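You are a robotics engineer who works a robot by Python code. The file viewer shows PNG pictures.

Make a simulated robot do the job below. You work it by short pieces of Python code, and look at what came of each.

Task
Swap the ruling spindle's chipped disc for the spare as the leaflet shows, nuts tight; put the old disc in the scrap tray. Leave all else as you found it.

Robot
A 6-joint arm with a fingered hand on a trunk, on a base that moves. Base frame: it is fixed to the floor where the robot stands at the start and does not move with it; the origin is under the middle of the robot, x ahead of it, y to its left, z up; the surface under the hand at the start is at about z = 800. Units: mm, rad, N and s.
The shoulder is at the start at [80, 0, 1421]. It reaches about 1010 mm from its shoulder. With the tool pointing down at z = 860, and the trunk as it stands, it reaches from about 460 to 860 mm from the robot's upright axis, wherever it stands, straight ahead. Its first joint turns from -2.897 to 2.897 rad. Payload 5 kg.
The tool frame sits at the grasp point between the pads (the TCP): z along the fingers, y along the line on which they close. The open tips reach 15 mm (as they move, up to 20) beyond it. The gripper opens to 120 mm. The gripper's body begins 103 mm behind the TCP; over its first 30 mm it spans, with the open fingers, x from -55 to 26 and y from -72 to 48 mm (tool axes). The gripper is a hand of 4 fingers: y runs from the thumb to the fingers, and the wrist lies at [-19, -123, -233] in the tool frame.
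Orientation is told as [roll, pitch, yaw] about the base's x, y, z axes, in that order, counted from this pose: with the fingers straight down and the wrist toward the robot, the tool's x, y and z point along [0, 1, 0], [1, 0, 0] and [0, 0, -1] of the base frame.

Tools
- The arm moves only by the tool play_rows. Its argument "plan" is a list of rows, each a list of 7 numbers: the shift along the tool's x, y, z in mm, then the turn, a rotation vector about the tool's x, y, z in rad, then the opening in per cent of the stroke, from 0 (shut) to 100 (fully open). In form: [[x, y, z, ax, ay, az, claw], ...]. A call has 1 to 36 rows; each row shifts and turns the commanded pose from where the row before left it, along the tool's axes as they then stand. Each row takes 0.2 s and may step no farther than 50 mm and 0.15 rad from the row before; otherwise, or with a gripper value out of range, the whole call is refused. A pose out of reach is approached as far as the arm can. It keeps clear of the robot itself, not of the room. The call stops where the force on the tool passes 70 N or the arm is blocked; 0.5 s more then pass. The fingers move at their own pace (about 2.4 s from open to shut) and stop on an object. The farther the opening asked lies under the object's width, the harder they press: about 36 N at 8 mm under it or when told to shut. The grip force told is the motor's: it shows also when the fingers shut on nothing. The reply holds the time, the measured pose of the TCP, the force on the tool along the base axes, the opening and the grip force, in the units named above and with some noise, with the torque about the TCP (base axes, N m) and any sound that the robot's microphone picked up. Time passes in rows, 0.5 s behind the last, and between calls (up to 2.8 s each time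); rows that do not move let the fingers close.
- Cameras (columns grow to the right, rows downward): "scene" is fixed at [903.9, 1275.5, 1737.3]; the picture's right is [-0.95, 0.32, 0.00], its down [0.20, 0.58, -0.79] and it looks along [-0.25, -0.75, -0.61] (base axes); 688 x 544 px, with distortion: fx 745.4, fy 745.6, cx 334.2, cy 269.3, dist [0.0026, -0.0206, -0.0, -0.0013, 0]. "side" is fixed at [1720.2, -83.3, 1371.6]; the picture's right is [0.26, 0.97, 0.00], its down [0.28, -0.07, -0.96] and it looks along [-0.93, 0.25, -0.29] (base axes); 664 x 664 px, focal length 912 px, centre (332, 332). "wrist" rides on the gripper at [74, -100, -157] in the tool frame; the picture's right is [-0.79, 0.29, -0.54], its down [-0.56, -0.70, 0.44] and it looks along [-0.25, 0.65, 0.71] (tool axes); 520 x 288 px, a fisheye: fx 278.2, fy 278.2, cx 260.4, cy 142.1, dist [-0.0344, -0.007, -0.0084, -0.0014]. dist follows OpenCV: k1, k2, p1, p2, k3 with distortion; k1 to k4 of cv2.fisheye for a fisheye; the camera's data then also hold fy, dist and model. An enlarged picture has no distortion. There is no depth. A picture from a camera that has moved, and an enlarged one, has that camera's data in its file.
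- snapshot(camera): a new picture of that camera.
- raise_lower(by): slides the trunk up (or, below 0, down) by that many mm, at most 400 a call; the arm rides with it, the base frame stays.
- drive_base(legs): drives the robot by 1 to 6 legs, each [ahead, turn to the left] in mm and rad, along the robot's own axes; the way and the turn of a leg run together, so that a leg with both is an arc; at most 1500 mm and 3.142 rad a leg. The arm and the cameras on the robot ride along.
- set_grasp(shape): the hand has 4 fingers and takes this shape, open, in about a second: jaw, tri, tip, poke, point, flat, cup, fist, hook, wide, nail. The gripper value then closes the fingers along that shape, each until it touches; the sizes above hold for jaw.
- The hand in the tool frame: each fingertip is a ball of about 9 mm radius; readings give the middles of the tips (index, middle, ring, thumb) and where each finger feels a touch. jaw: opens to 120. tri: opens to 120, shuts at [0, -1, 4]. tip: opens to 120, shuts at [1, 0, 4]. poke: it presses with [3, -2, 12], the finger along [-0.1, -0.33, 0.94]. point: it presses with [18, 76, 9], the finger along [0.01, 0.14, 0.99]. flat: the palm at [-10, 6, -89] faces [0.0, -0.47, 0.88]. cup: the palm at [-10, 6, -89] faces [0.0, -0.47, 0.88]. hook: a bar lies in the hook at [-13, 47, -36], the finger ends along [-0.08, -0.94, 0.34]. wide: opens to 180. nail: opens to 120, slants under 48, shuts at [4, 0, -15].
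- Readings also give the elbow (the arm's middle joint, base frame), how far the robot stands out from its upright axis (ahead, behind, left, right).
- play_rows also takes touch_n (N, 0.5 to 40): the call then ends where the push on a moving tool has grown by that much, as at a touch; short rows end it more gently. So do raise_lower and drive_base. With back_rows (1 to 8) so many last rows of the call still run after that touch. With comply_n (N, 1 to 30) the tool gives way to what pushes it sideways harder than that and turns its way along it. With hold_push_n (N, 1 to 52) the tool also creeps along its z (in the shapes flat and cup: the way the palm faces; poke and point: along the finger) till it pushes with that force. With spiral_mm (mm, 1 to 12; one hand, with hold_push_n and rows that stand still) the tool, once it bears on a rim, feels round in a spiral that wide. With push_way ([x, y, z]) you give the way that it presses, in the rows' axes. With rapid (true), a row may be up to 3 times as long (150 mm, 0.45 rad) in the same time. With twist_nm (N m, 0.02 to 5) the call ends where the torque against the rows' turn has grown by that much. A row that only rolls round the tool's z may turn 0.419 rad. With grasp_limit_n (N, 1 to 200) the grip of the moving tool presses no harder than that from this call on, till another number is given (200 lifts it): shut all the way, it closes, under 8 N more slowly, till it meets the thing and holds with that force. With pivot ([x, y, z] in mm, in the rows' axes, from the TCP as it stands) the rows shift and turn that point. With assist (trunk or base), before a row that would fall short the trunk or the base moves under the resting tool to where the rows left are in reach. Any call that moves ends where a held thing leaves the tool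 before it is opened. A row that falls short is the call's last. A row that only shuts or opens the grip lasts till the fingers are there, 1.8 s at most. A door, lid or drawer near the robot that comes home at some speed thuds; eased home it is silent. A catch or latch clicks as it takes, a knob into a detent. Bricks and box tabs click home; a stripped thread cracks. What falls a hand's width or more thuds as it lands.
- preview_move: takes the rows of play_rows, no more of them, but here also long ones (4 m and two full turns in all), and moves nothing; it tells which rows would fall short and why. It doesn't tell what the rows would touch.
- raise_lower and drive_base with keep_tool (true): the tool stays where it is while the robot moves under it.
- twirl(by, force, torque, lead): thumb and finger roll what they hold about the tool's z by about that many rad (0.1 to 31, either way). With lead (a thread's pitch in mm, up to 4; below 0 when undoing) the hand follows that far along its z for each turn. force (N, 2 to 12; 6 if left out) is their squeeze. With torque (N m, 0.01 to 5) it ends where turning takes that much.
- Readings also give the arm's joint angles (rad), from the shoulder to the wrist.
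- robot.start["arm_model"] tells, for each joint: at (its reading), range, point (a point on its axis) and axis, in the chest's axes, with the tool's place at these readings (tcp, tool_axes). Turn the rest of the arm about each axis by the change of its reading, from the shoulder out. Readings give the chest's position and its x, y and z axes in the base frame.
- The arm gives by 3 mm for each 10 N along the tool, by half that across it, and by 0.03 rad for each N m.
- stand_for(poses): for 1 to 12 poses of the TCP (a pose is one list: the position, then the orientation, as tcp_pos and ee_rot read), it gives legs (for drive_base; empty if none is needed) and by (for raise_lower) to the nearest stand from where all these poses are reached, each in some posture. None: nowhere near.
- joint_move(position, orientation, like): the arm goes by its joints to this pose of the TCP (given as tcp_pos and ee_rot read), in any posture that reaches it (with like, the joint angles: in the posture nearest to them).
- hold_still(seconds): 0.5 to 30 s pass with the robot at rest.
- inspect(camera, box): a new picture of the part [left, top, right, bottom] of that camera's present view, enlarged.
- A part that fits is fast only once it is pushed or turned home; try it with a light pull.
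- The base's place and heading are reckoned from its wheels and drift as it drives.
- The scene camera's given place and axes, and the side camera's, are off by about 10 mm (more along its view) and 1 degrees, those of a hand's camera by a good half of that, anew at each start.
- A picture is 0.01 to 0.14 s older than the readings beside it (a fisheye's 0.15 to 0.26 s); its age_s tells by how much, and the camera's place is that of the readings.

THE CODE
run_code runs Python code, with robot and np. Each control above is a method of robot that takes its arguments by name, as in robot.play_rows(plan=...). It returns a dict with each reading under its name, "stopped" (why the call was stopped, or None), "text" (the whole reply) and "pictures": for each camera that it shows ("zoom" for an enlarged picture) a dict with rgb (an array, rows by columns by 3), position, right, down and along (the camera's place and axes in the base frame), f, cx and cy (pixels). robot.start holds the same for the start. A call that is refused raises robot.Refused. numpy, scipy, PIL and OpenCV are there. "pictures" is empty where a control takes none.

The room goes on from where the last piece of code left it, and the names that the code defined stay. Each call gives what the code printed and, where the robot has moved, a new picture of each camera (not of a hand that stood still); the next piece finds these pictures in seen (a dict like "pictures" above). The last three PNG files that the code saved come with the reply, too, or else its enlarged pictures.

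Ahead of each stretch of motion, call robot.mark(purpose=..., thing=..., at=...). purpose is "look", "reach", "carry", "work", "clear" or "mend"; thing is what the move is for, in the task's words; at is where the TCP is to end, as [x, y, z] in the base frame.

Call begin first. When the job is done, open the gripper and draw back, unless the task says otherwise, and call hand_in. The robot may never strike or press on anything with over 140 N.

Request:
begin()

```text
The code runs in /workdir/runs/start0.
t: 0.0
tcp_pos: [590.7, -84.4, 1055.5]
ee_rot: [-0.001, 0.001, -0.001]
contact_force: [1.0, -0.2, -0.3]
torque: [-0.01, -0.01, 0.05]
gripper_width: 120.0
gripper_force: 0.1
shape: jaw
fingertips: [[8.2, 67.7, 3.8], [-14.6, 68.5, 5.6], [-36.1, 69.0, 0.0], [-0.4, -68.9, 1.6]]
joint angles: [0.265, 0.311, 0.0, 2.171, 0.166, -1.848, -0.168]
elbow: [236.3, -43.3, 1047.0]
trunk travel left (down, up): [-700.0, 140.0]
robot x, y, heading: [-1.2, -1.6, 0.001]
stands out: [681.0, 296.0, 338.0, 338.0]
chest position: [0.3, -0.2, 1420.8]
chest axes: [[1.0, 0.0, -0.0001], [0.0, 1.0, 0.0], [0.0001, 0.0, 1.0]]
at 0 s; pictures: scene, wrist, side
```

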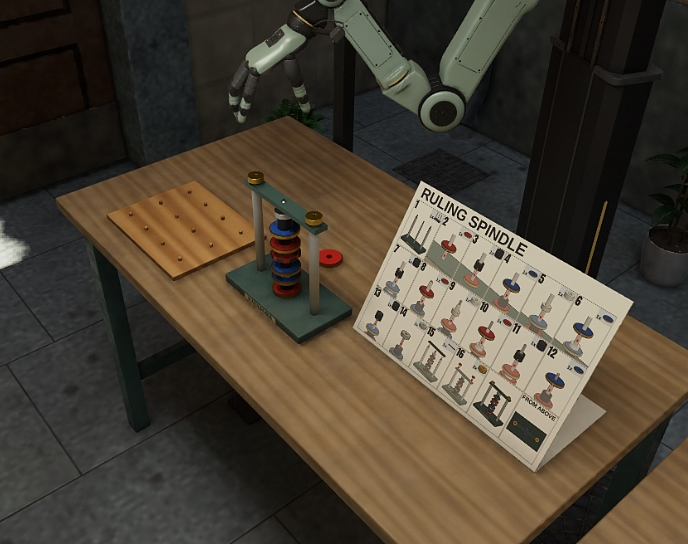

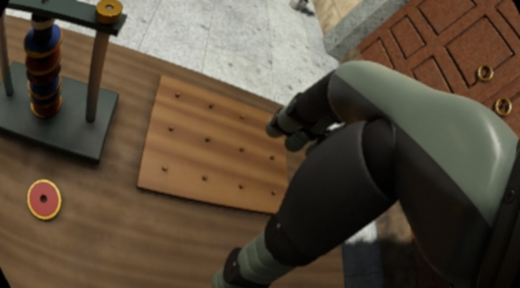

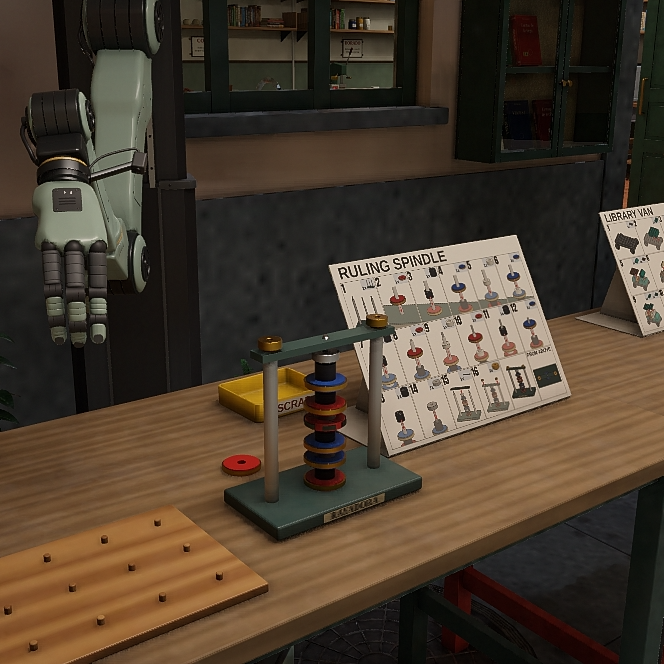

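```python
from PIL import Image
print(robot.start.keys())
print(robot.start['arm_model'])
def save(p,name):
    Image.fromarray(p['rgb']).save(name)
def zoom(cam,box,name):
    r=robot.inspect(camera=cam,box=box)
    p=r['pictures']['zoom']; save(p,name)
    print(name,p['rgb'].shape,{k:v for k,v in p.items() if k!='rgb'})
    return p
z1=zoom('scene',[345,175,640,475],'z1.png')
z2=zoom('side',[320,225,580,465],'z2.png')
z3=zoom('side',[215,300,435,545],'z3.png')
```

```text
dict_keys(['stopped', 'text', 't', 'tcp_pos', 'ee_rot', 'contact_force', 'torque', 'gripper_width', 'gripper_force', 'shape', 'fingertips', 'joint angles', 'elbow', 'trunk travel left (down, up)', 'robot x, y, heading', 'stands out', 'chest position', 'chest axes', 'pictures', 'arm_model'])
{'at': [0.26581, 0.31049, 0.0, 2.17067, 0.16493, -1.84883, -0.1679], 'range': [[-2.86234, 2.86234], [-1.15192, 2.16421], [0.0, 0.0], [0.03491, 2.56563], [-2.86234, 2.86234], [-2.00713, 2.00713], [-3.00197, 3.00197]], 'point': [[79.9, 0.1, 105.1], [79.9, 0.0, 0.1], [115.9, -9.8, -116.2], [235.5, -42.3, -375.7], [329.4, -67.9, -313.6], [466.1, -105.1, -131.0], [508.3, -105.1, -186.9]], 'axis': [[0.0001, 0.0, -1.0], [-0.2626, -0.9649, 0.0], [0.0, 0.0, 0.0], [-0.2626, -0.9649, 0.0], [0.5918, -0.1611, 0.7898], [-0.1339, -0.9859, -0.1007], [0.602, -0.0002, -0.7985]], 'slides': [False, False, False, False, False, False, False], 'tcp': [589.1, -85.7, -364.0], 'tool_axes': [[0.0005, 1.0, 0.0001], [1.0, -0.0005, 0.0002], [0.0002, 0.0001, -1.0]]}
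z1.png (541, 688, 3) {'position': array([ 903.9, 1275.5, 1737.3]), 'right': array([-0.9473,  0.3203,  0.    ]), 'down': array([ 0.1967,  0.5818, -0.7892]), 'along': array([-0.2528, -0.7476, -0.6141]), 'f': 1343.9, 'cx': 57.8, 'cy': 170.0, 'age_s': 0.047}
z2.png (664, 664, 3) {'position': array([1720.2,  -83.3, 1371.6]), 'right': array([0.2562, 0.9666, 0.    ]), 'down': array([ 0.279 , -0.0739, -0.9574]), 'along': array([-0.9255,  0.2453, -0.2886]), 'f': 2329.5, 'cx': 30.6, 'cy': 298.8, 'age_s': 0.028}
z3.png (664, 664, 3) {'position': array([1720.2,  -83.3, 1371.6]), 'right': array([0.2562, 0.9666, 0.    ]), 'down': array([ 0.279 , -0.0739, -0.9574]), 'along': array([-0.9255,  0.2453, -0.2886]), 'f': 2472.1, 'cx': 351.0, 'cy': 86.7, 'age_s': 0.028}
at 0 s; pictures: z1.png, z2.png, z3.png
```

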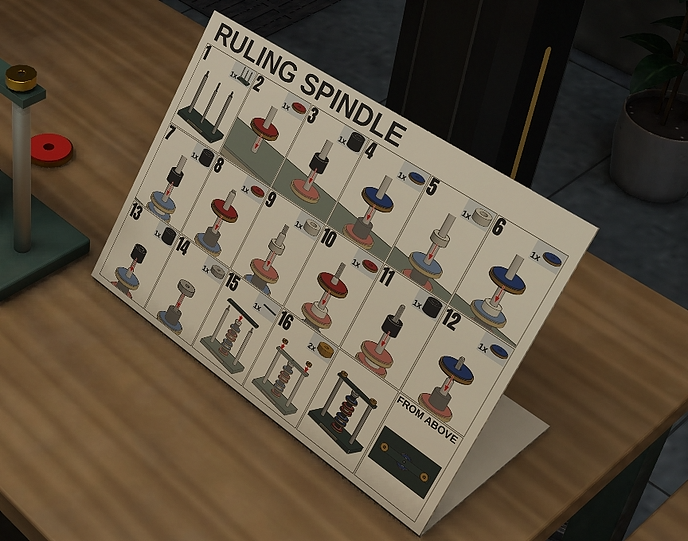

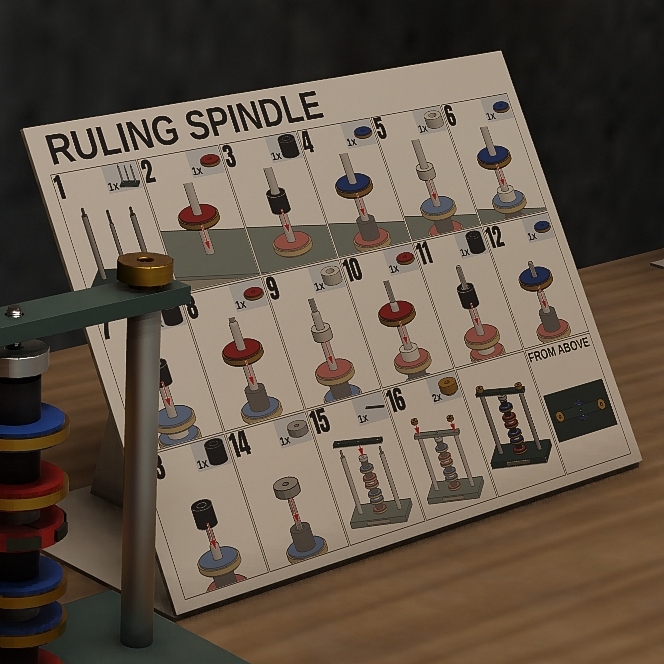

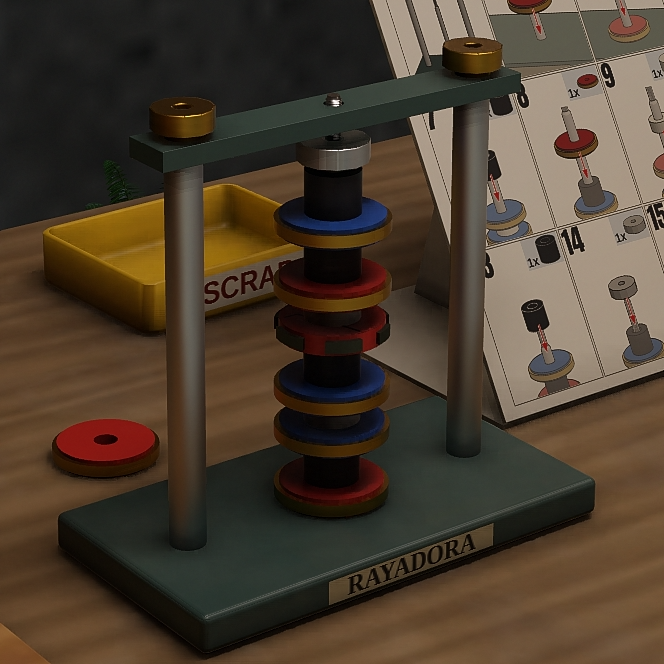

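```python
z1=zoom('side',[270,320,390,440],'z1.png')
z2=zoom('side',[265,395,385,515],'z2.png')
z3=zoom('scene',[225,160,365,300],'z3.png')
```

```text
z1.png (664, 664, 3) {'position': array([1720.2,  -83.3, 1371.6]), 'right': array([0.2562, 0.9666, 0.    ]), 'down': array([ 0.279 , -0.0739, -0.9574]), 'along': array([-0.9255,  0.2453, -0.2886]), 'f': 5047.3, 'cx': 343.1, 'cy': 66.4, 'age_s': 0.028}
z2.png (664, 664, 3) {'position': array([1720.2,  -83.3, 1371.6]), 'right': array([0.2562, 0.9666, 0.    ]), 'down': array([ 0.279 , -0.0739, -0.9574]), 'along': array([-0.9255,  0.2453, -0.2886]), 'f': 5047.3, 'cx': 370.7, 'cy': -348.6, 'age_s': 0.028}
z3.png (541, 688, 3) {'position': array([ 903.9, 1275.5, 1737.3]), 'right': array([-0.9473,  0.3203,  0.    ]), 'down': array([ 0.1967,  0.5818, -0.7892]), 'along': array([-0.2528, -0.7476, -0.6141]), 'f': 2883.0, 'cx': 495.4, 'cy': 422.7, 'age_s': 0.047}
at 0 s; pictures: z1.png, z2.png, z3.png
```

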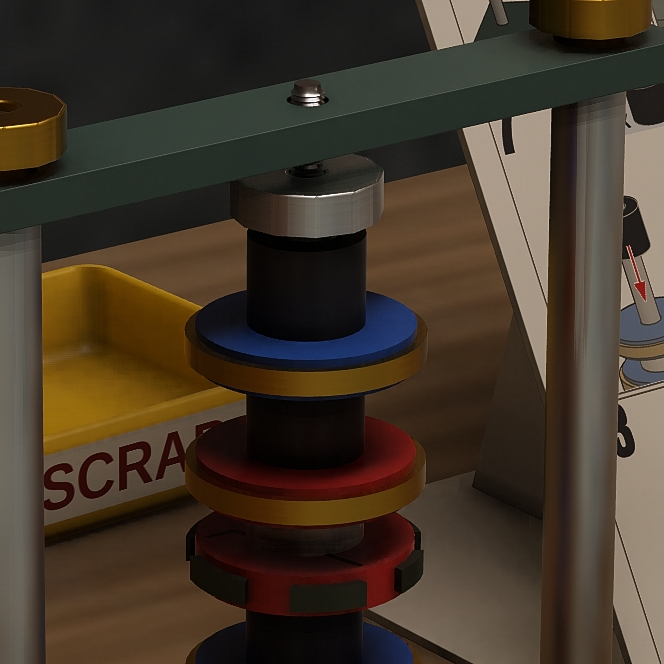

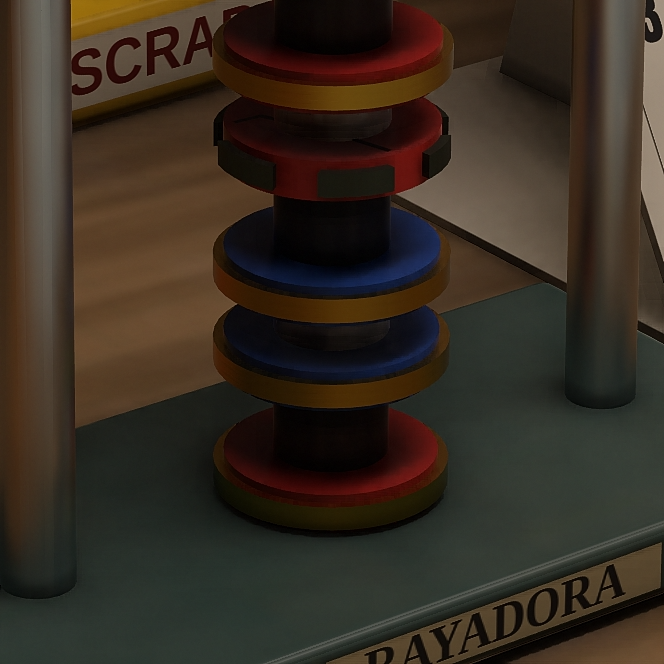

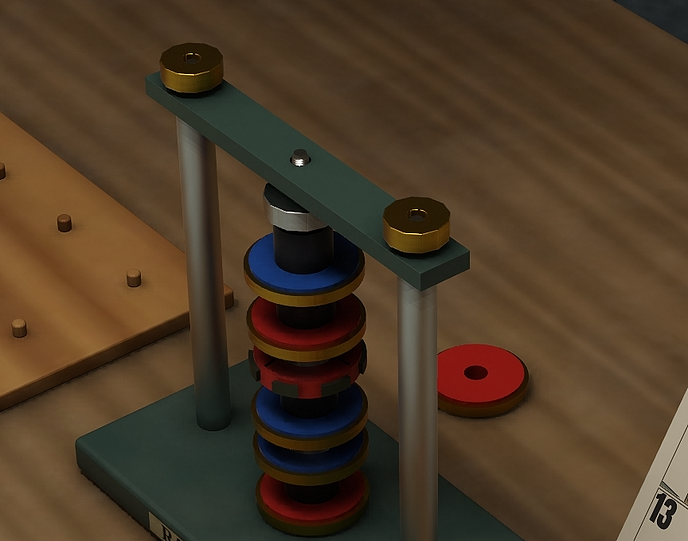

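```python
z1=zoom('side',[335,255,455,375],'z1.png')
z2=zoom('side',[430,245,560,375],'z2.png')
z3=zoom('side',[440,335,570,465],'z3.png')
```

```text
z1.png (664, 664, 3) {'position': array([1720.2,  -83.3, 1371.6]), 'right': array([0.2562, 0.9666, 0.    ]), 'down': array([ 0.279 , -0.0739, -0.9574]), 'along': array([-0.9255,  0.2453, -0.2886]), 'f': 5047.3, 'cx': -16.6, 'cy': 426.1, 'age_s': 0.028}
z2.png (664, 664, 3) {'position': array([1720.2,  -83.3, 1371.6]), 'right': array([0.2562, 0.9666, 0.    ]), 'down': array([ 0.279 , -0.0739, -0.9574]), 'along': array([-0.9255,  0.2453, -0.2886]), 'f': 4659.0, 'cx': -500.6, 'cy': 444.4, 'age_s': 0.028}
z3.png (664, 664, 3) {'position': array([1720.2,  -83.3, 1371.6]), 'right': array([0.2562, 0.9666, 0.    ]), 'down': array([ 0.279 , -0.0739, -0.9574]), 'along': array([-0.9255,  0.2453, -0.2886]), 'f': 4659.0, 'cx': -551.6, 'cy': -15.3, 'age_s': 0.028}
at 0 s; pictures: z1.png, z2.png, z3.png
```

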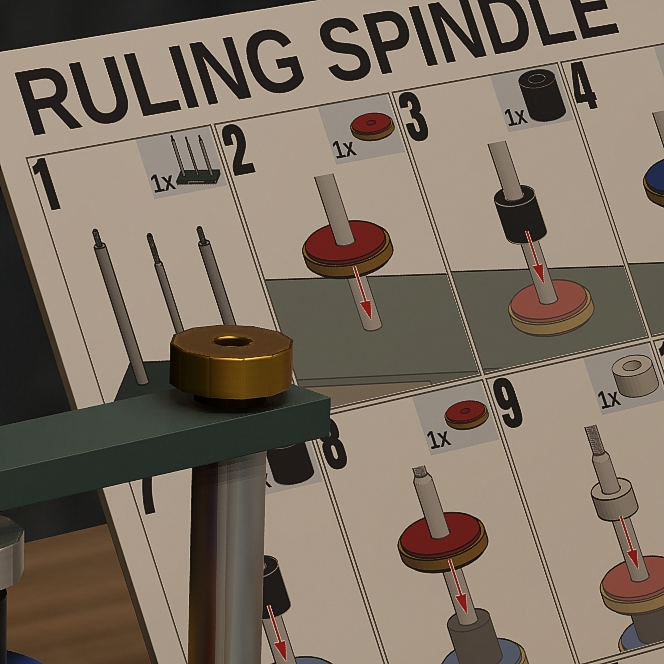

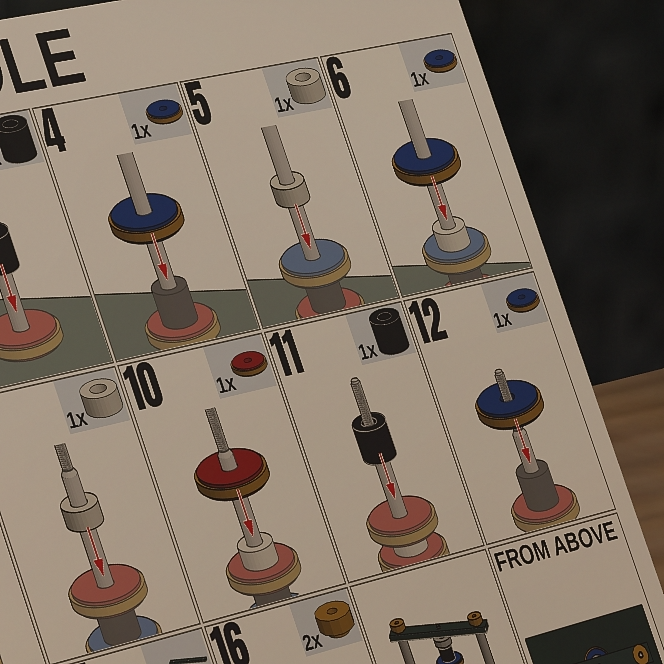

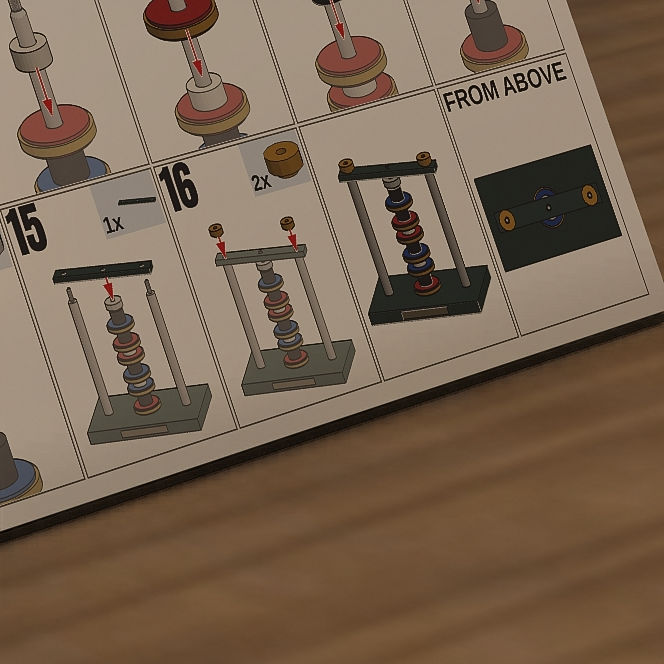

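```python
Z={}
Z['sc_board']=zoom('scene',[100,165,270,295],'z1.png')
Z['si_board']=zoom('side',[0,440,280,664],'z2.png')
Z['si_hand']=zoom('side',[15,235,135,355],'z3.png')
```

```text
z1.png (541, 688, 3) {'position': array([ 903.9, 1275.5, 1737.3]), 'right': array([-0.9473,  0.3203,  0.    ]), 'down': array([ 0.1967,  0.5818, -0.7892]), 'along': array([-0.2528, -0.7476, -0.6141]), 'f': 3021.9, 'cx': 948.0, 'cy': 429.7, 'age_s': 0.047}
z2.png (664, 664, 3) {'position': array([1720.2,  -83.3, 1371.6]), 'right': array([0.2562, 0.9666, 0.    ]), 'down': array([ 0.279 , -0.0739, -0.9574]), 'along': array([-0.9255,  0.2453, -0.2886]), 'f': 2163.1, 'cx': 787.3, 'cy': -123.3, 'age_s': 0.028}
z3.png (664, 664, 3) {'position': array([1720.2,  -83.3, 1371.6]), 'right': array([0.2562, 0.9666, 0.    ]), 'down': array([ 0.279 , -0.0739, -0.9574]), 'along': array([-0.9255,  0.2453, -0.2886]), 'f': 5047.3, 'cx': 1754.1, 'cy': 536.7, 'age_s': 0.028}
at 0 s; pictures: z1.png, z2.png, z3.png
```

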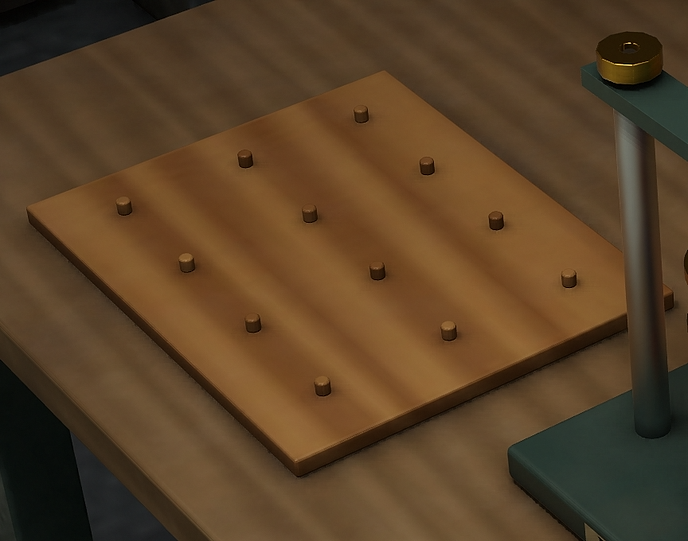

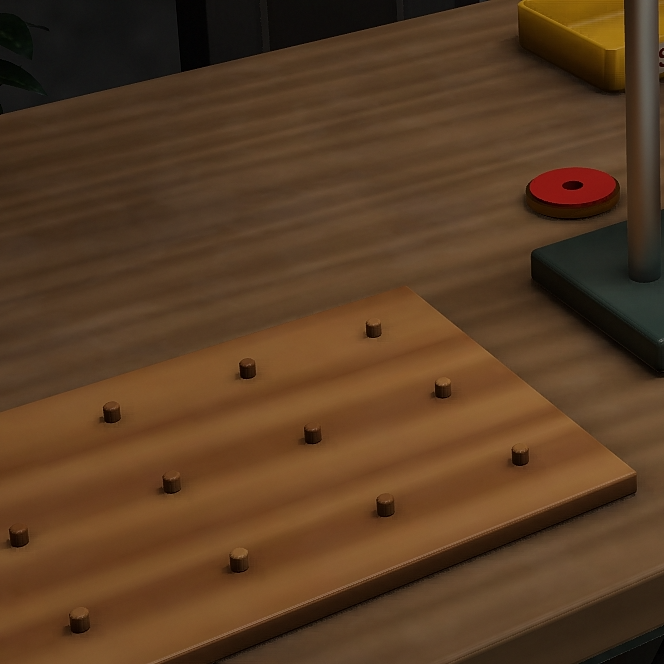

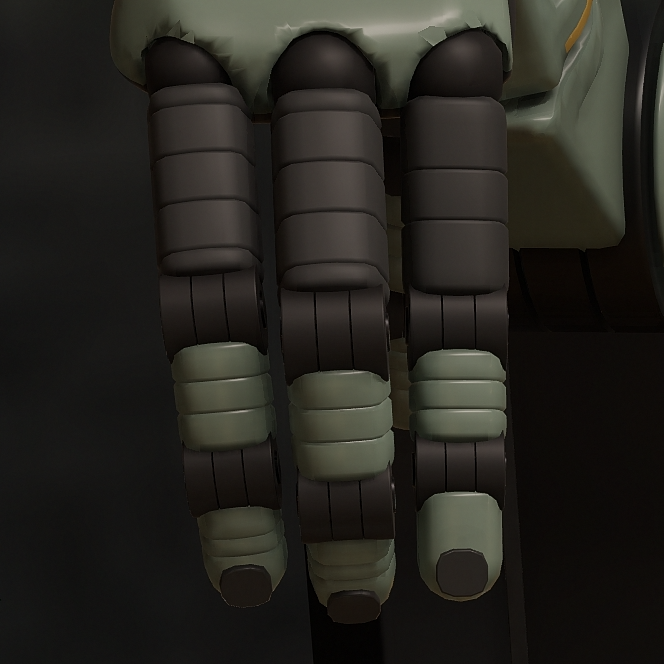

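```python
Z['sc_hand']=zoom('scene',[205,20,345,130],'z1.png')
Z['sc_base']=zoom('scene',[215,235,365,350],'z2.png')
Z['wr']=zoom('wrist',[0,0,160,230],'z3.png')
for k,p in robot.start['pictures'].items():
    print(k,{a:b for a,b in p.items() if a!='rgb'})
```

```text
z1.png (541, 688, 3) {'position': array([ 903.9, 1275.5, 1737.3]), 'right': array([-0.9473,  0.3203,  0.    ]), 'down': array([ 0.1967,  0.5818, -0.7892]), 'along': array([-0.2528, -0.7476, -0.6141]), 'f': 3665.3, 'cx': 634.5, 'cy': 1225.5, 'age_s': 0.047}
z2.png (541, 688, 3) {'position': array([ 903.9, 1275.5, 1737.3]), 'right': array([-0.9473,  0.3203,  0.    ]), 'down': array([ 0.1967,  0.5818, -0.7892]), 'along': array([-0.2528, -0.7476, -0.6141]), 'f': 3421.8, 'cx': 546.6, 'cy': 164.2, 'age_s': 0.047}
z3.png (520, 520, 3) {'position': array([ 490.6,  -10.9, 1213.5]), 'right': array([ 0.2882, -0.7898,  0.5413]), 'down': array([-0.701 , -0.5592, -0.4427]), 'along': array([ 0.6523, -0.2519, -0.7148]), 'f': 192.4, 'cx': 412.3, 'cy': 412.3, 'age_s': 0.203}
scene {'position': array([ 903.9, 1275.5, 1737.3]), 'right': array([-0.9473,  0.3203,  0.    ]), 'down': array([ 0.1967,  0.5818, -0.7892]), 'along': array([-0.2528, -0.7476, -0.6141]), 'f': 745.4, 'cx': 334.2, 'cy': 269.3, 'fy': 745.6, 'dist': array([ 0.0026, -0.0206, -0.    , -0.0013,  0.    ]), 'model': 'radial', 'age_s': 0.047}
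wrist {'position': array([ 490.6,  -10.9, 1213.5]), 'right': array([ 0.2882, -0.7898,  0.5413]), 'down': array([-0.701 , -0.5592, -0.4427]), 'along': array([ 0.6523, -0.2519, -0.7148]), 'f': 278.2, 'cx': 260.4, 'cy': 142.1, 'fy': 278.2, 'dist': array([-0.0344, -0.007 , -0.0084, -0.0014]), 'model': 'fisheye', 'age_s': 0.203}
side {'position': array([1720.2,  -83.3, 1371.6]), 'right': array([0.2562, 0.9666, 0.    ]), 'down': array([ 0.279 , -0.0739, -0.9574]), 'along': array([-0.9255,  0.2453, -0.2886]), 'f': 912.2, 'cx': 332.0, 'cy': 332.0, 'age_s': 0.028}
at 0 s; pictures: z1.png, z2.png, z3.png
```

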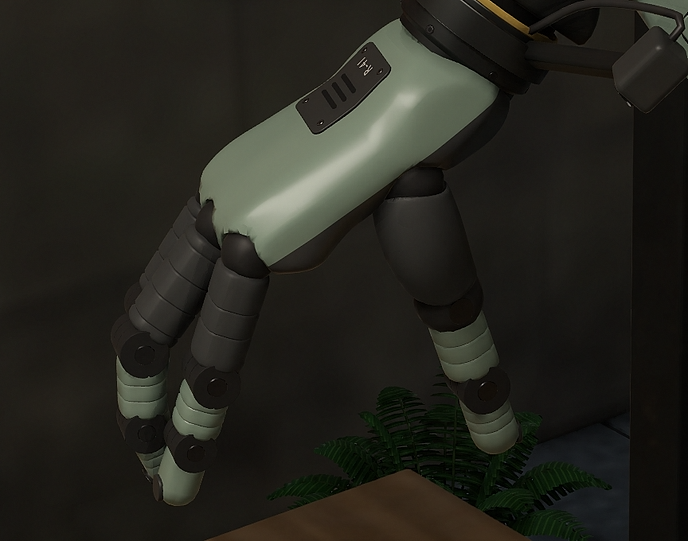

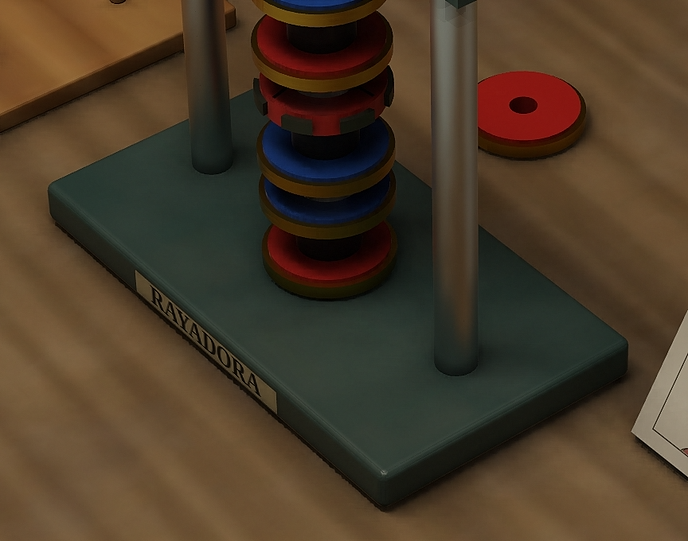

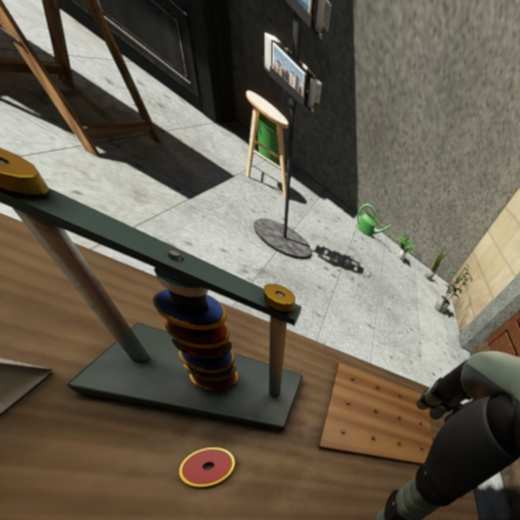

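```python
import cv2
from scipy.spatial.transform import Rotation as Rot
from scipy.optimize import least_squares
np.set_printoptions(precision=2,suppress=True,linewidth=160)
S0=robot.start['pictures']
def nrm(f,cx,cy,u,v): return np.array([(u-cx)/f,(v-cy)/f])
def camR(p):
    M=np.array([p['right'],p['down'],p['along']],float)
    U,_,Vt=np.linalg.svd(M); return U@Vt
CAM0={k:(np.array(S0[k]['position'],float),camR(S0[k])) for k in S0}
def tri(obs,CAM):
    A=np.zeros((3,3));b=np.zeros(3);L=[]
    for c,n in obs:
        C,R=CAM[c]; d=R.T@np.array([n[0],n[1],1.]); d/=np.linalg.norm(d)
        P=np.eye(3)-np.outer(d,d); A+=P;b+=P@C;L.append((P,C))
    X=np.linalg.solve(A,b)
    return X,[float(np.linalg.norm(P@(X-C))) for P,C in L]
OB={}
a=lambda u,v:('scene',nrm(2883,495.4,422.7,u,v)); b=lambda u,v:('side',nrm(2472.1,351,86.7,u,v))
OB['nutA']=[a(191.5,57.5),b(182,105)]
OB['nutB']=[a(416.5,213.5),b(472.5,44.5)]
OB['tip']=[a(300,153),b(334,95)]
OB['spare']=[a(476,372),b(105,439)]
a=lambda u,v:('scene',nrm(3021.9,948,429.7,u,v)); b=lambda u,v:('side',nrm(2163.1,787.3,-123.3,u,v))
sc=[[(569,274.5),(496.5,215.5),(427,161),(361,110)],[(448.5,326),(377,266),(309.5,209),(245,154)],[(322,381),(252.5,318),(186.5,258),(123.5,201)]]
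si=[[(373.5,323),(247,362),(111,405)],[(443,381),(312.5,427.5),(171,475),(18.5,530)],[(520,448),(385.5,497.5),(239,552),(79,611.5)]]
for i in range(3):
    for j in range(len(si[i])):
        OB[f'peg{i}{j}']=[a(*sc[i][j]),b(*si[i][j])]
OB['bc_far']=[a(299,461),b(637,474)]
OB['index']=[('scene',nrm(3665.3,634.5,1225.5,181,482)),('side',nrm(5047.3,1754.1,536.7,460,560))]
for k,o in OB.items():
    X,e=tri(o,CAM0); print(k,X,np.round(e,1))
R0=np.array([[0,1,0],[1,0,0],[0,0,-1.]]).T
def Rtool(rpy): return Rot.from_euler('xyz',rpy).as_matrix()@R0
st=robot.start
for t in st['fingertips']: print(np.array(st['tcp_pos'])+Rtool(st['ee_rot'])@np.array(t))
```

```text
nutA [ 663.12  117.1  1040.02] [0.7 0.7]
nutB [ 601.82  275.11 1039.75] [0. 0.]
tip [ 632.82  196.43 1029.26] [0.2 0.2]
spare [517.22 100.03 809.74] [0.7 0.7]
peg00 [673.9  -32.47 818.23] [1.4 1.4]
peg01 [699.01 -98.17 818.85] [1.9 1.9]
peg02 [ 724.49 -163.83  818.83] [2.1 2.1]
peg10 [744.21  -4.05 819.49] [2.2 2.2]
peg11 [769.74 -69.73 818.82] [2.8 2.8]
peg12 [ 794.88 -135.38  818.81] [3. 3.]
peg13 [ 820.53 -201.29  818.23] [4. 4.]
peg20 [814.57  23.97 819.74] [3.1 3.1]
peg21 [839.83 -41.16 819.78] [3.5 3.5]
peg22 [ 865.18 -106.71  819.63] [3.9 3.9]
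peg23 [ 890.69 -172.51  819.47] [4.4 4.4]
bc_far [835.88  75.29 811.26] [4.1 4.1]
index [ 640.    -86.86 1052.84] [1.1 1.1]
[ 658.4   -76.27 1051.62]
[ 659.18  -99.07 1049.85]
[ 659.66 -120.57 1055.47]
[ 521.8   -84.73 1053.97]
at 0 s; pictures: none, as the robot has not moved
```

```python
import time
Z['w1']=zoom('wrist',[60,0,140,50],'z1.png')
Z['w2']=zoom('wrist',[0,90,130,230],'z2.png')
Z['w3']=zoom('wrist',[130,65,300,220],'z3.png')
```

```text
z1.png (520, 520, 3) {'position': array([ 490.6,  -10.9, 1213.5]), 'right': array([ 0.29, -0.79,  0.54]), 'down': array([-0.7 , -0.56, -0.44]), 'along': array([ 0.65, -0.25, -0.71]), 'f': 892.9, 'cx': 955.9, 'cy': 765.5, 'age_s': 0.203}
z2.png (520, 520, 3) {'position': array([ 490.6,  -10.9, 1213.5]), 'right': array([ 0.29, -0.79,  0.54]), 'down': array([-0.7 , -0.56, -0.44]), 'along': array([ 0.65, -0.25, -0.71]), 'f': 454.9, 'cx': 752.7, 'cy': 203.3, 'age_s': 0.203}
z3.png (520, 520, 3) {'position': array([ 490.6,  -10.9, 1213.5]), 'right': array([ 0.29, -0.79,  0.54]), 'down': array([-0.7 , -0.56, -0.44]), 'along': array([ 0.65, -0.25, -0.71]), 'f': 768.3, 'cx': 406.4, 'cy': 258.3, 'age_s': 0.203}
at 0 s; pictures: z1.png, z2.png, z3.png
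```

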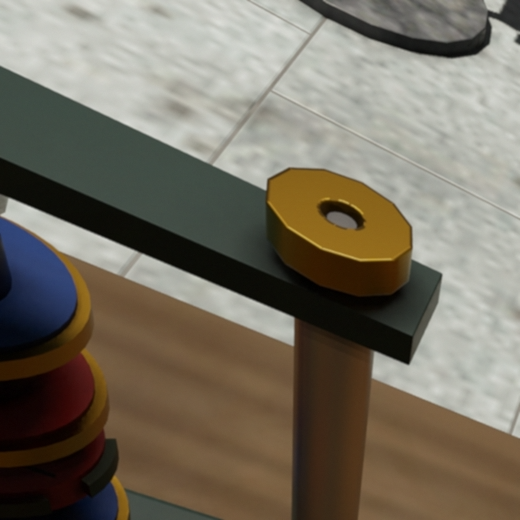

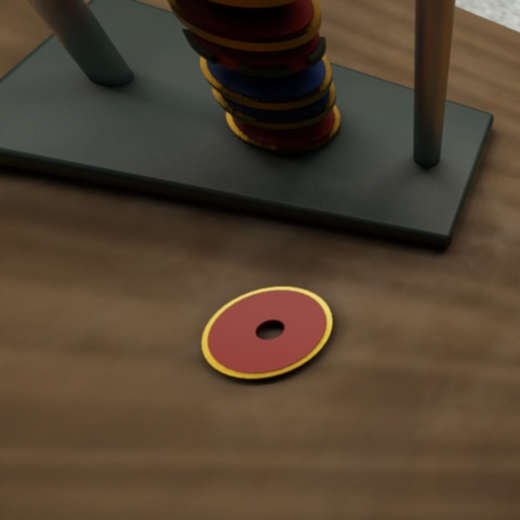

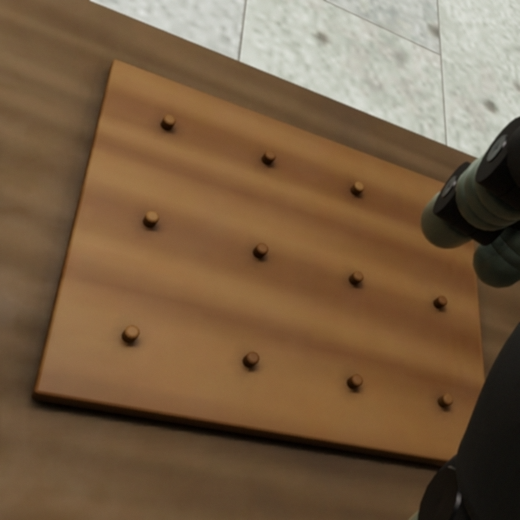

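```python
def crop(p,box,name,s=4):
    im=Image.fromarray(p['rgb']).crop(box); im=im.resize((im.width*s,im.height*s),Image.BICUBIC); im.save(name)
def zq(cam,box):
    return robot.inspect(camera=cam,box=box)['pictures']['zoom']
Z['siA']=zq('side',[245,310,355,420]); Z['siB']=zq('side',[305,290,415,400]); Z['scT']=zq('scene',[230,160,344,250])
for k in ['siA','siB','scT']:
    save(Z[k],k+'.png'); print(k,Z[k]['f'],Z[k]['cx'],Z[k]['cy'])
```

```text
siA 5506.1 525.2 132.8
siB 5506.1 163.0 253.5
scT 4482.7 627.6 657.2
at 0 s; pictures: siA.png, siB.png, scT.png
```

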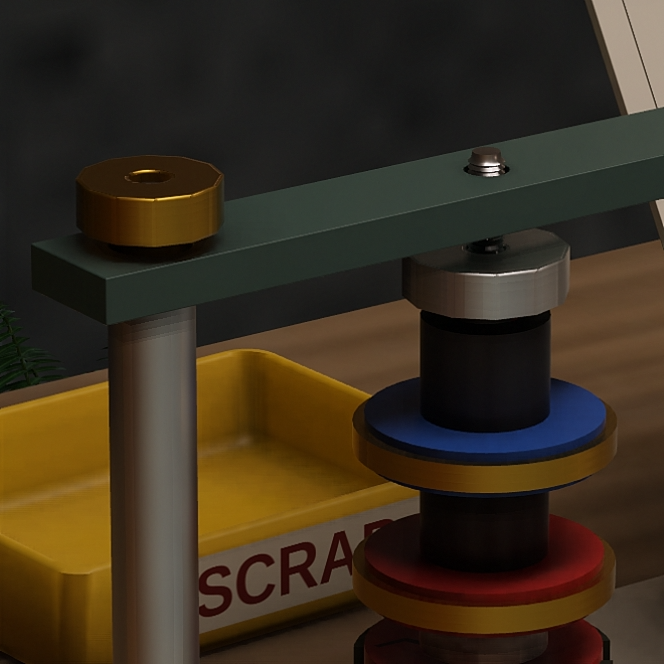

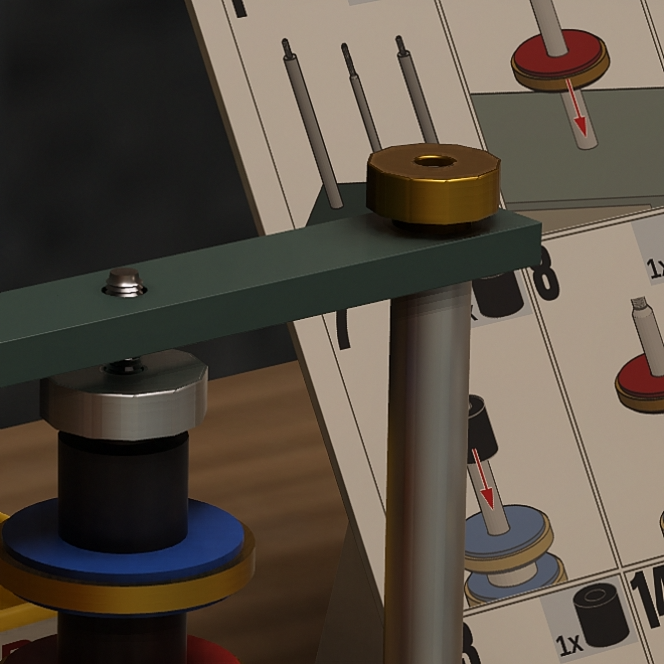

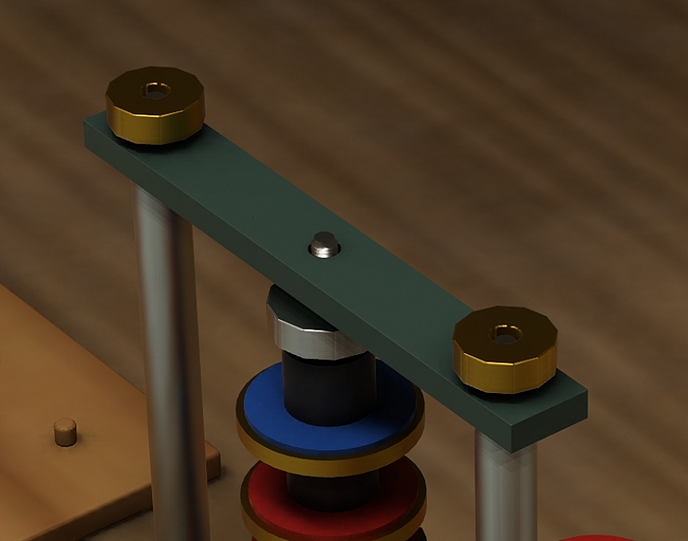

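```python
OBS=[] # (cam, name, n, f, sigma_px)
def add(cam,f,cx,cy,d,s=1.0):
    for k,(u,v) in d.items(): OBS.append((cam,k,nrm(f,cx,cy,u,v),f,s))
add('side',5506.1,525.2,132.8,dict(nutA=(150,176),tip=(485,151.5),AnT=(31.5,244),AfT=(106.5,278.5),AfB=(107,324),AnB=(32,289)))
add('side',5506.1,163.0,253.5,dict(nutB=(434,160),BfT=(541.5,223.5),BfB=(540.5,265)))
add('scene',4482.7,627.6,657.2,dict(nutA=(155,89.5),nutB=(505.5,333.5),tip=(324,237.5),AfT=(84,120.5),BfT=(511.5,426),BnT=(587.5,391),BfB=(511.5,453),BnB=(587,417),AfB=(85,147)))
add('wrist',892.9,955.9,765.5,dict(nutA=(341,213),AfT=(442,274),AnT=(413.5,335),AnB=(409,363)),1.5)
add('side',5047.3,370.7,-348.6,dict(pB=(600.5,394),pA=(35.5,581)),2)
add('scene',3421.8,546.6,164.2,dict(pA=(212,161),pB=(456.5,361),spare=(523,105)),1.5)
add('wrist',454.9,752.7,203.3,dict(pA=(427.5,158),pB=(113,75),spare=(270,329.5)),2)
add('side',2472.1,351,86.7,dict(spare=(105,439)))
wr=[[(131.5,333),(252,358),(355.5,381),(446,400)],[(151.5,217),(261.5,249.5),(357,277.5),(441,301)],[(168.5,120.5),(269,157),(358.5,187)]]
for i in range(3):
    add('scene',3021.9,948,429.7,{f'peg{i}{j}':sc[i][j] for j in range(4)})
    add('side',2163.1,787.3,-123.3,{f'peg{i}{j}':si[i][j] for j in range(len(si[i]))})
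    add('wrist',768.3,406.4,258.3,{f'peg{i}{j}':wr[i][j] for j in range(len(wr[i]))})
KN={}
for n,t in zip(['i0','m0','r0','t0'],st['fingertips']): KN[n]=np.array(st['tcp_pos'])+Rtool(st['ee_rot'])@np.array(t)
add('side',5047.3,1754.1,536.7,dict(i0=(460,558),m0=(353,580),r0=(245,566)),6)
add('scene',3665.3,634.5,1225.5,dict(i0=(181,485),t0=(497,432)),5)
add('wrist',768.3,406.4,258.3,dict(i0=(447,221)),6)
names=['sx','sy','zbar','psi','half','hn','ht','bl','bw','bt','zbase','px','py','pz','ppsi','pdx','pdy','qx','qy','qz']
x0=np.array([650,206,1026,.37,85,13,4,101,12,10,820,692,-22,818,.37,76,70,535,110,810.])
def pts(v):
    d=dict(zip(names,v)); P=dict(KN)
    u=np.array([np.cos(d['psi']),np.sin(d['psi']),0]); w=np.array([-u[1],u[0],0]); ez=np.array([0,0,1.])
    c=np.array([d['sx'],d['sy'],d['zbar']])
    P['tip']=c+ez*d['ht']
    for n,s in (('A',-1),('B',1)):
        P['nut'+n]=c+s*w*d['half']+ez*d['hn']
        P['p'+n]=c+s*w*d['half']+ez*(d['zbase']-d['zbar'])
        for m,t in (('n',-1),('f',1)):
            P[n+m+'T']=c+s*w*d['bl']+t*u*d['bw']; P[n+m+'B']=P[n+m+'T']-ez*d['bt']
    u=np.array([np.cos(d['ppsi']),np.sin(d['ppsi']),0]); w=np.array([-u[1],u[0],0])
    for i in range(3):
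        for j in range(4): P[f'peg{i}{j}']=np.array([d['px'],d['py'],d['pz']])+u*i*d['pdx']-w*j*d['pdy']
    P['spare']=np.array([d['qx'],d['qy'],d['qz']])
    return P
cn=['scene','side','wrist']
def cams(v):
    return {c:(CAM0[c][0]+v[6*i:6*i+3],CAM0[c][1]@Rot.from_rotvec(v[6*i+3:6*i+6]).as_matrix().T) for i,c in enumerate(cn)}
def resid(v):
    P=pts(v[18:]); C=cams(v); r=[]
    for c,k,n,f,s in OBS:
        q=C[c][1]@(P[k]-C[c][0]); r+=list((q[:2]/q[2]-n)*f/s)
    for i,c in enumerate(cn):
        k=.6 if c=='wrist' else 1
        r+=list(v[6*i:6*i+3]/(8*k))+list(v[6*i+3:6*i+6]/(0.012*k))
    return np.array(r)
sol=least_squares(resid,np.r_[np.zeros(18),x0],x_scale='jac')
def report(sol):
    cov=np.linalg.inv(sol.jac.T@sol.jac); sd=np.sqrt(np.diag(cov))
    for i,c in enumerate(cn): print(c,sol.x[6*i:6*i+3],np.degrees(sol.x[6*i+3:6*i+6]))
    print({n:(round(float(v),3),round(float(s),2)) for n,v,s in zip(names,sol.x[18:],sd[18:])})
    r=resid(sol.x); print('rms',np.sqrt(np.mean(r**2)))
    for j,o in enumerate(OBS):
        if np.hypot(*r[2*j:2*j+2])>1.8 or o[1] in KN: print(o[0],o[1],r[2*j:2*j+2]*o[4])
report(sol)
CAM=cams(sol.x); P=pts(sol.x[18:])
```

```text
scene [8.5  2.53 1.97] [0.35 0.62 0.67]
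side [-6.06 -0.29 -1.92] [ 0.38 -0.25 -0.43]
wrist [-2.48 -2.78 -0.29] [ 0.01 -0.14  0.36]
{'sx': (646.515, 1.51), 'sy': (202.182, 1.32), 'zbar': (1025.106, 0.74), 'psi': (0.383, 0.0), 'half': (84.418, 0.37), 'hn': (14.486, 0.17), 'ht': (4.164, 0.21), 'bl': (104.033, 0.44), 'bw': (13.698, 0.12), 'bt': (9.4, 0.15), 'zbase': (823.863, 1.23), 'px': (688.118, 1.27), 'py': (-21.732, 0.75), 'pz': (820.413, 1.22), 'ppsi': (0.383, 0.0), 'pdx': (74.515, 0.33), 'pdy': (69.468, 0.3), 'qx': (531.654, 1.55), 'qy': (109.426, 1.2), 'qz': (812.121, 1.35)}
rms 0.5018759423515384
side peg13 [-0.11 -2.24]
side i0 [1.92 3.9 ]
side m0 [-1.99 -1.28]
side r0 [-2.45 -4.89]
scene i0 [-0.32  2.19]
scene t0 [-1.31 -1.34]
wrist i0 [-4.31  0.92]
at 0 s; pictures: none, as the robot has not moved
```

```python
_res0=resid
def resid(v):
    d=dict(zip(names,v[18:]))
    return np.r_[_res0(v),(d['half']-85)/.2,(d['pdx']-75)/.2,(d['pdy']-70)/.2]
sol=least_squares(resid,sol.x,x_scale='jac'); report(sol)
CAM=cams(sol.x); P=pts(sol.x[18:]); G=dict(zip(names,sol.x[18:]))
def proj(cam,p,X):
    C,R=CAM[cam]; q=(np.atleast_2d(X)-C)@R.T
    return np.c_[q[:,0]/q[:,2]*p['f']+p['cx'],q[:,1]/q[:,2]*p['f']+p['cy']]
def zfront(cam,f,cx,cy,v,r,c):
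    # height of the point on the camera-facing side of a vertical cylinder that is seen at row v
    C,R=CAM[cam]; h=C[:2]-c[:2]; h/=np.linalg.norm(h); xy=c[:2]+h*r
    zs=np.linspace(780,1100,3201); q=(np.c_[np.tile(xy,(len(zs),1)),zs]-C)@R.T
    vv=q[:,1]/q[:,2]*f+cy
    return zs[np.argmin(abs(vv-v))]
c=np.array([G['sx'],G['sy']])
def dia(cam,f,w,X):
    C,R=CAM[cam]; return w/f*(R@(X-C))[2]
print('disc',dia('side',5506.1,619-352,np.r_[c,965]),'core',dia('side',5506.1,607-364,np.r_[c,965]),'spacer',dia('side',5506.1,551-420.5,np.r_[c,985]),'silver',dia('side',5506.1,570.5-403,np.r_[c,1005]),'brass',dia('side',5506.1,224.5-76.5,P['nutA']),'post',dia('side',5506.1,196-110,P['nutA']),'thread',dia('side',5506.1,36,P['tip']))
A=(5506.1,525.2,132.8)
for n,v,r in [('silver top',277,17.5),('silver bot',319,17.5),('hub bot',337,13.5),('sp13 bot',432,13.8),('blue top',453,25.5),('rim top',465,28),('rim bot',493,28),('sp11 bot',571,13.8),('red top',593,25.5),('rim top',606,28),('rim bot',633,28)]:
    print(n,zfront('side',*A,v,r,c))
B=(5047.3,370.7,-348.6)
for n,v,r in [('red10 top',73,25.5),('rim top',84,28),('rim bot',110,28),('sp9 bot',139,13.8),('chip top',166,25.5),('chip bot',202,25.5),('sp7 bot',264,13.8),('blue top',289,25.5),('rim top',299,28),('rim bot',325,28),('blue4 top',372,25.5),('red2 top',494,25.5)]:
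    print(n,zfront('side',*B,v,r,c))
for n,v in [('brass top',199),('brass bot',247)]: print(n,zfront('side',*A,v,15,P['nutA']))
crop(Z['siA'],(445,125,525,265),'z1.png',6)
```

```text
scene [ 9.65 10.41  5.57] [0.34 0.62 0.69]
side [ 0.21 -0.47 -0.24] [ 0.38 -0.25 -0.44]
wrist [-3.46 -2.41  0.61] [ 0.01 -0.15  0.37]
{'sx': (646.505, 1.51), 'sy': (203.868, 0.81), 'zbar': (1024.892, 0.73), 'psi': (0.383, 0.0), 'half': (84.943, 0.15), 'hn': (14.57, 0.16), 'ht': (4.186, 0.21), 'bl': (104.656, 0.2), 'bw': (13.776, 0.11), 'bt': (9.455, 0.15), 'zbase': (822.495, 0.89), 'px': (688.353, 1.27), 'py': (-21.367, 0.71), 'pz': (819.028, 0.87), 'ppsi': (0.383, 0.0), 'pdx': (74.962, 0.15), 'pdy': (69.901, 0.13), 'qx': (531.026, 1.51), 'qy': (110.558, 0.98), 'qz': (810.719, 1.04)}
rms 0.5130602869014196
side peg13 [-0.21 -2.19]
side i0 [1.69 3.61]
side m0 [-1.57 -1.67]
side r0 [-1.38 -5.17]
scene i0 [-0.11  1.95]
scene t0 [-2.81 -1.24]
wrist i0 [-4.26  0.99]
disc 57.31069151855505 core 52.15916868542651 spacer 27.873498633158707 silver 35.59932288695641 brass 29.859873096598605 post 17.351007339915405 thread 7.605396446798395
silver top 1007.0
silver bot 997.7
hub bot 992.3
sp13 bot 971.2
blue top 970.7
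rim top 969.0
rim bot 962.7
sp11 bot 939.6
red top 939.2
rim top 937.3
rim bot 931.1
red10 top 939.3
rim top 937.6
rim bot 931.1
sp9 bot 918.0
chip top 916.1
chip bot 907.1
sp7 bot 886.3
blue top 885.1
rim top 883.7
rim bot 877.1
blue4 top 863.9
red2 top 832.3
brass top 1039.1
brass bot 1029.1
at 0 s; pictures: z1.png
```

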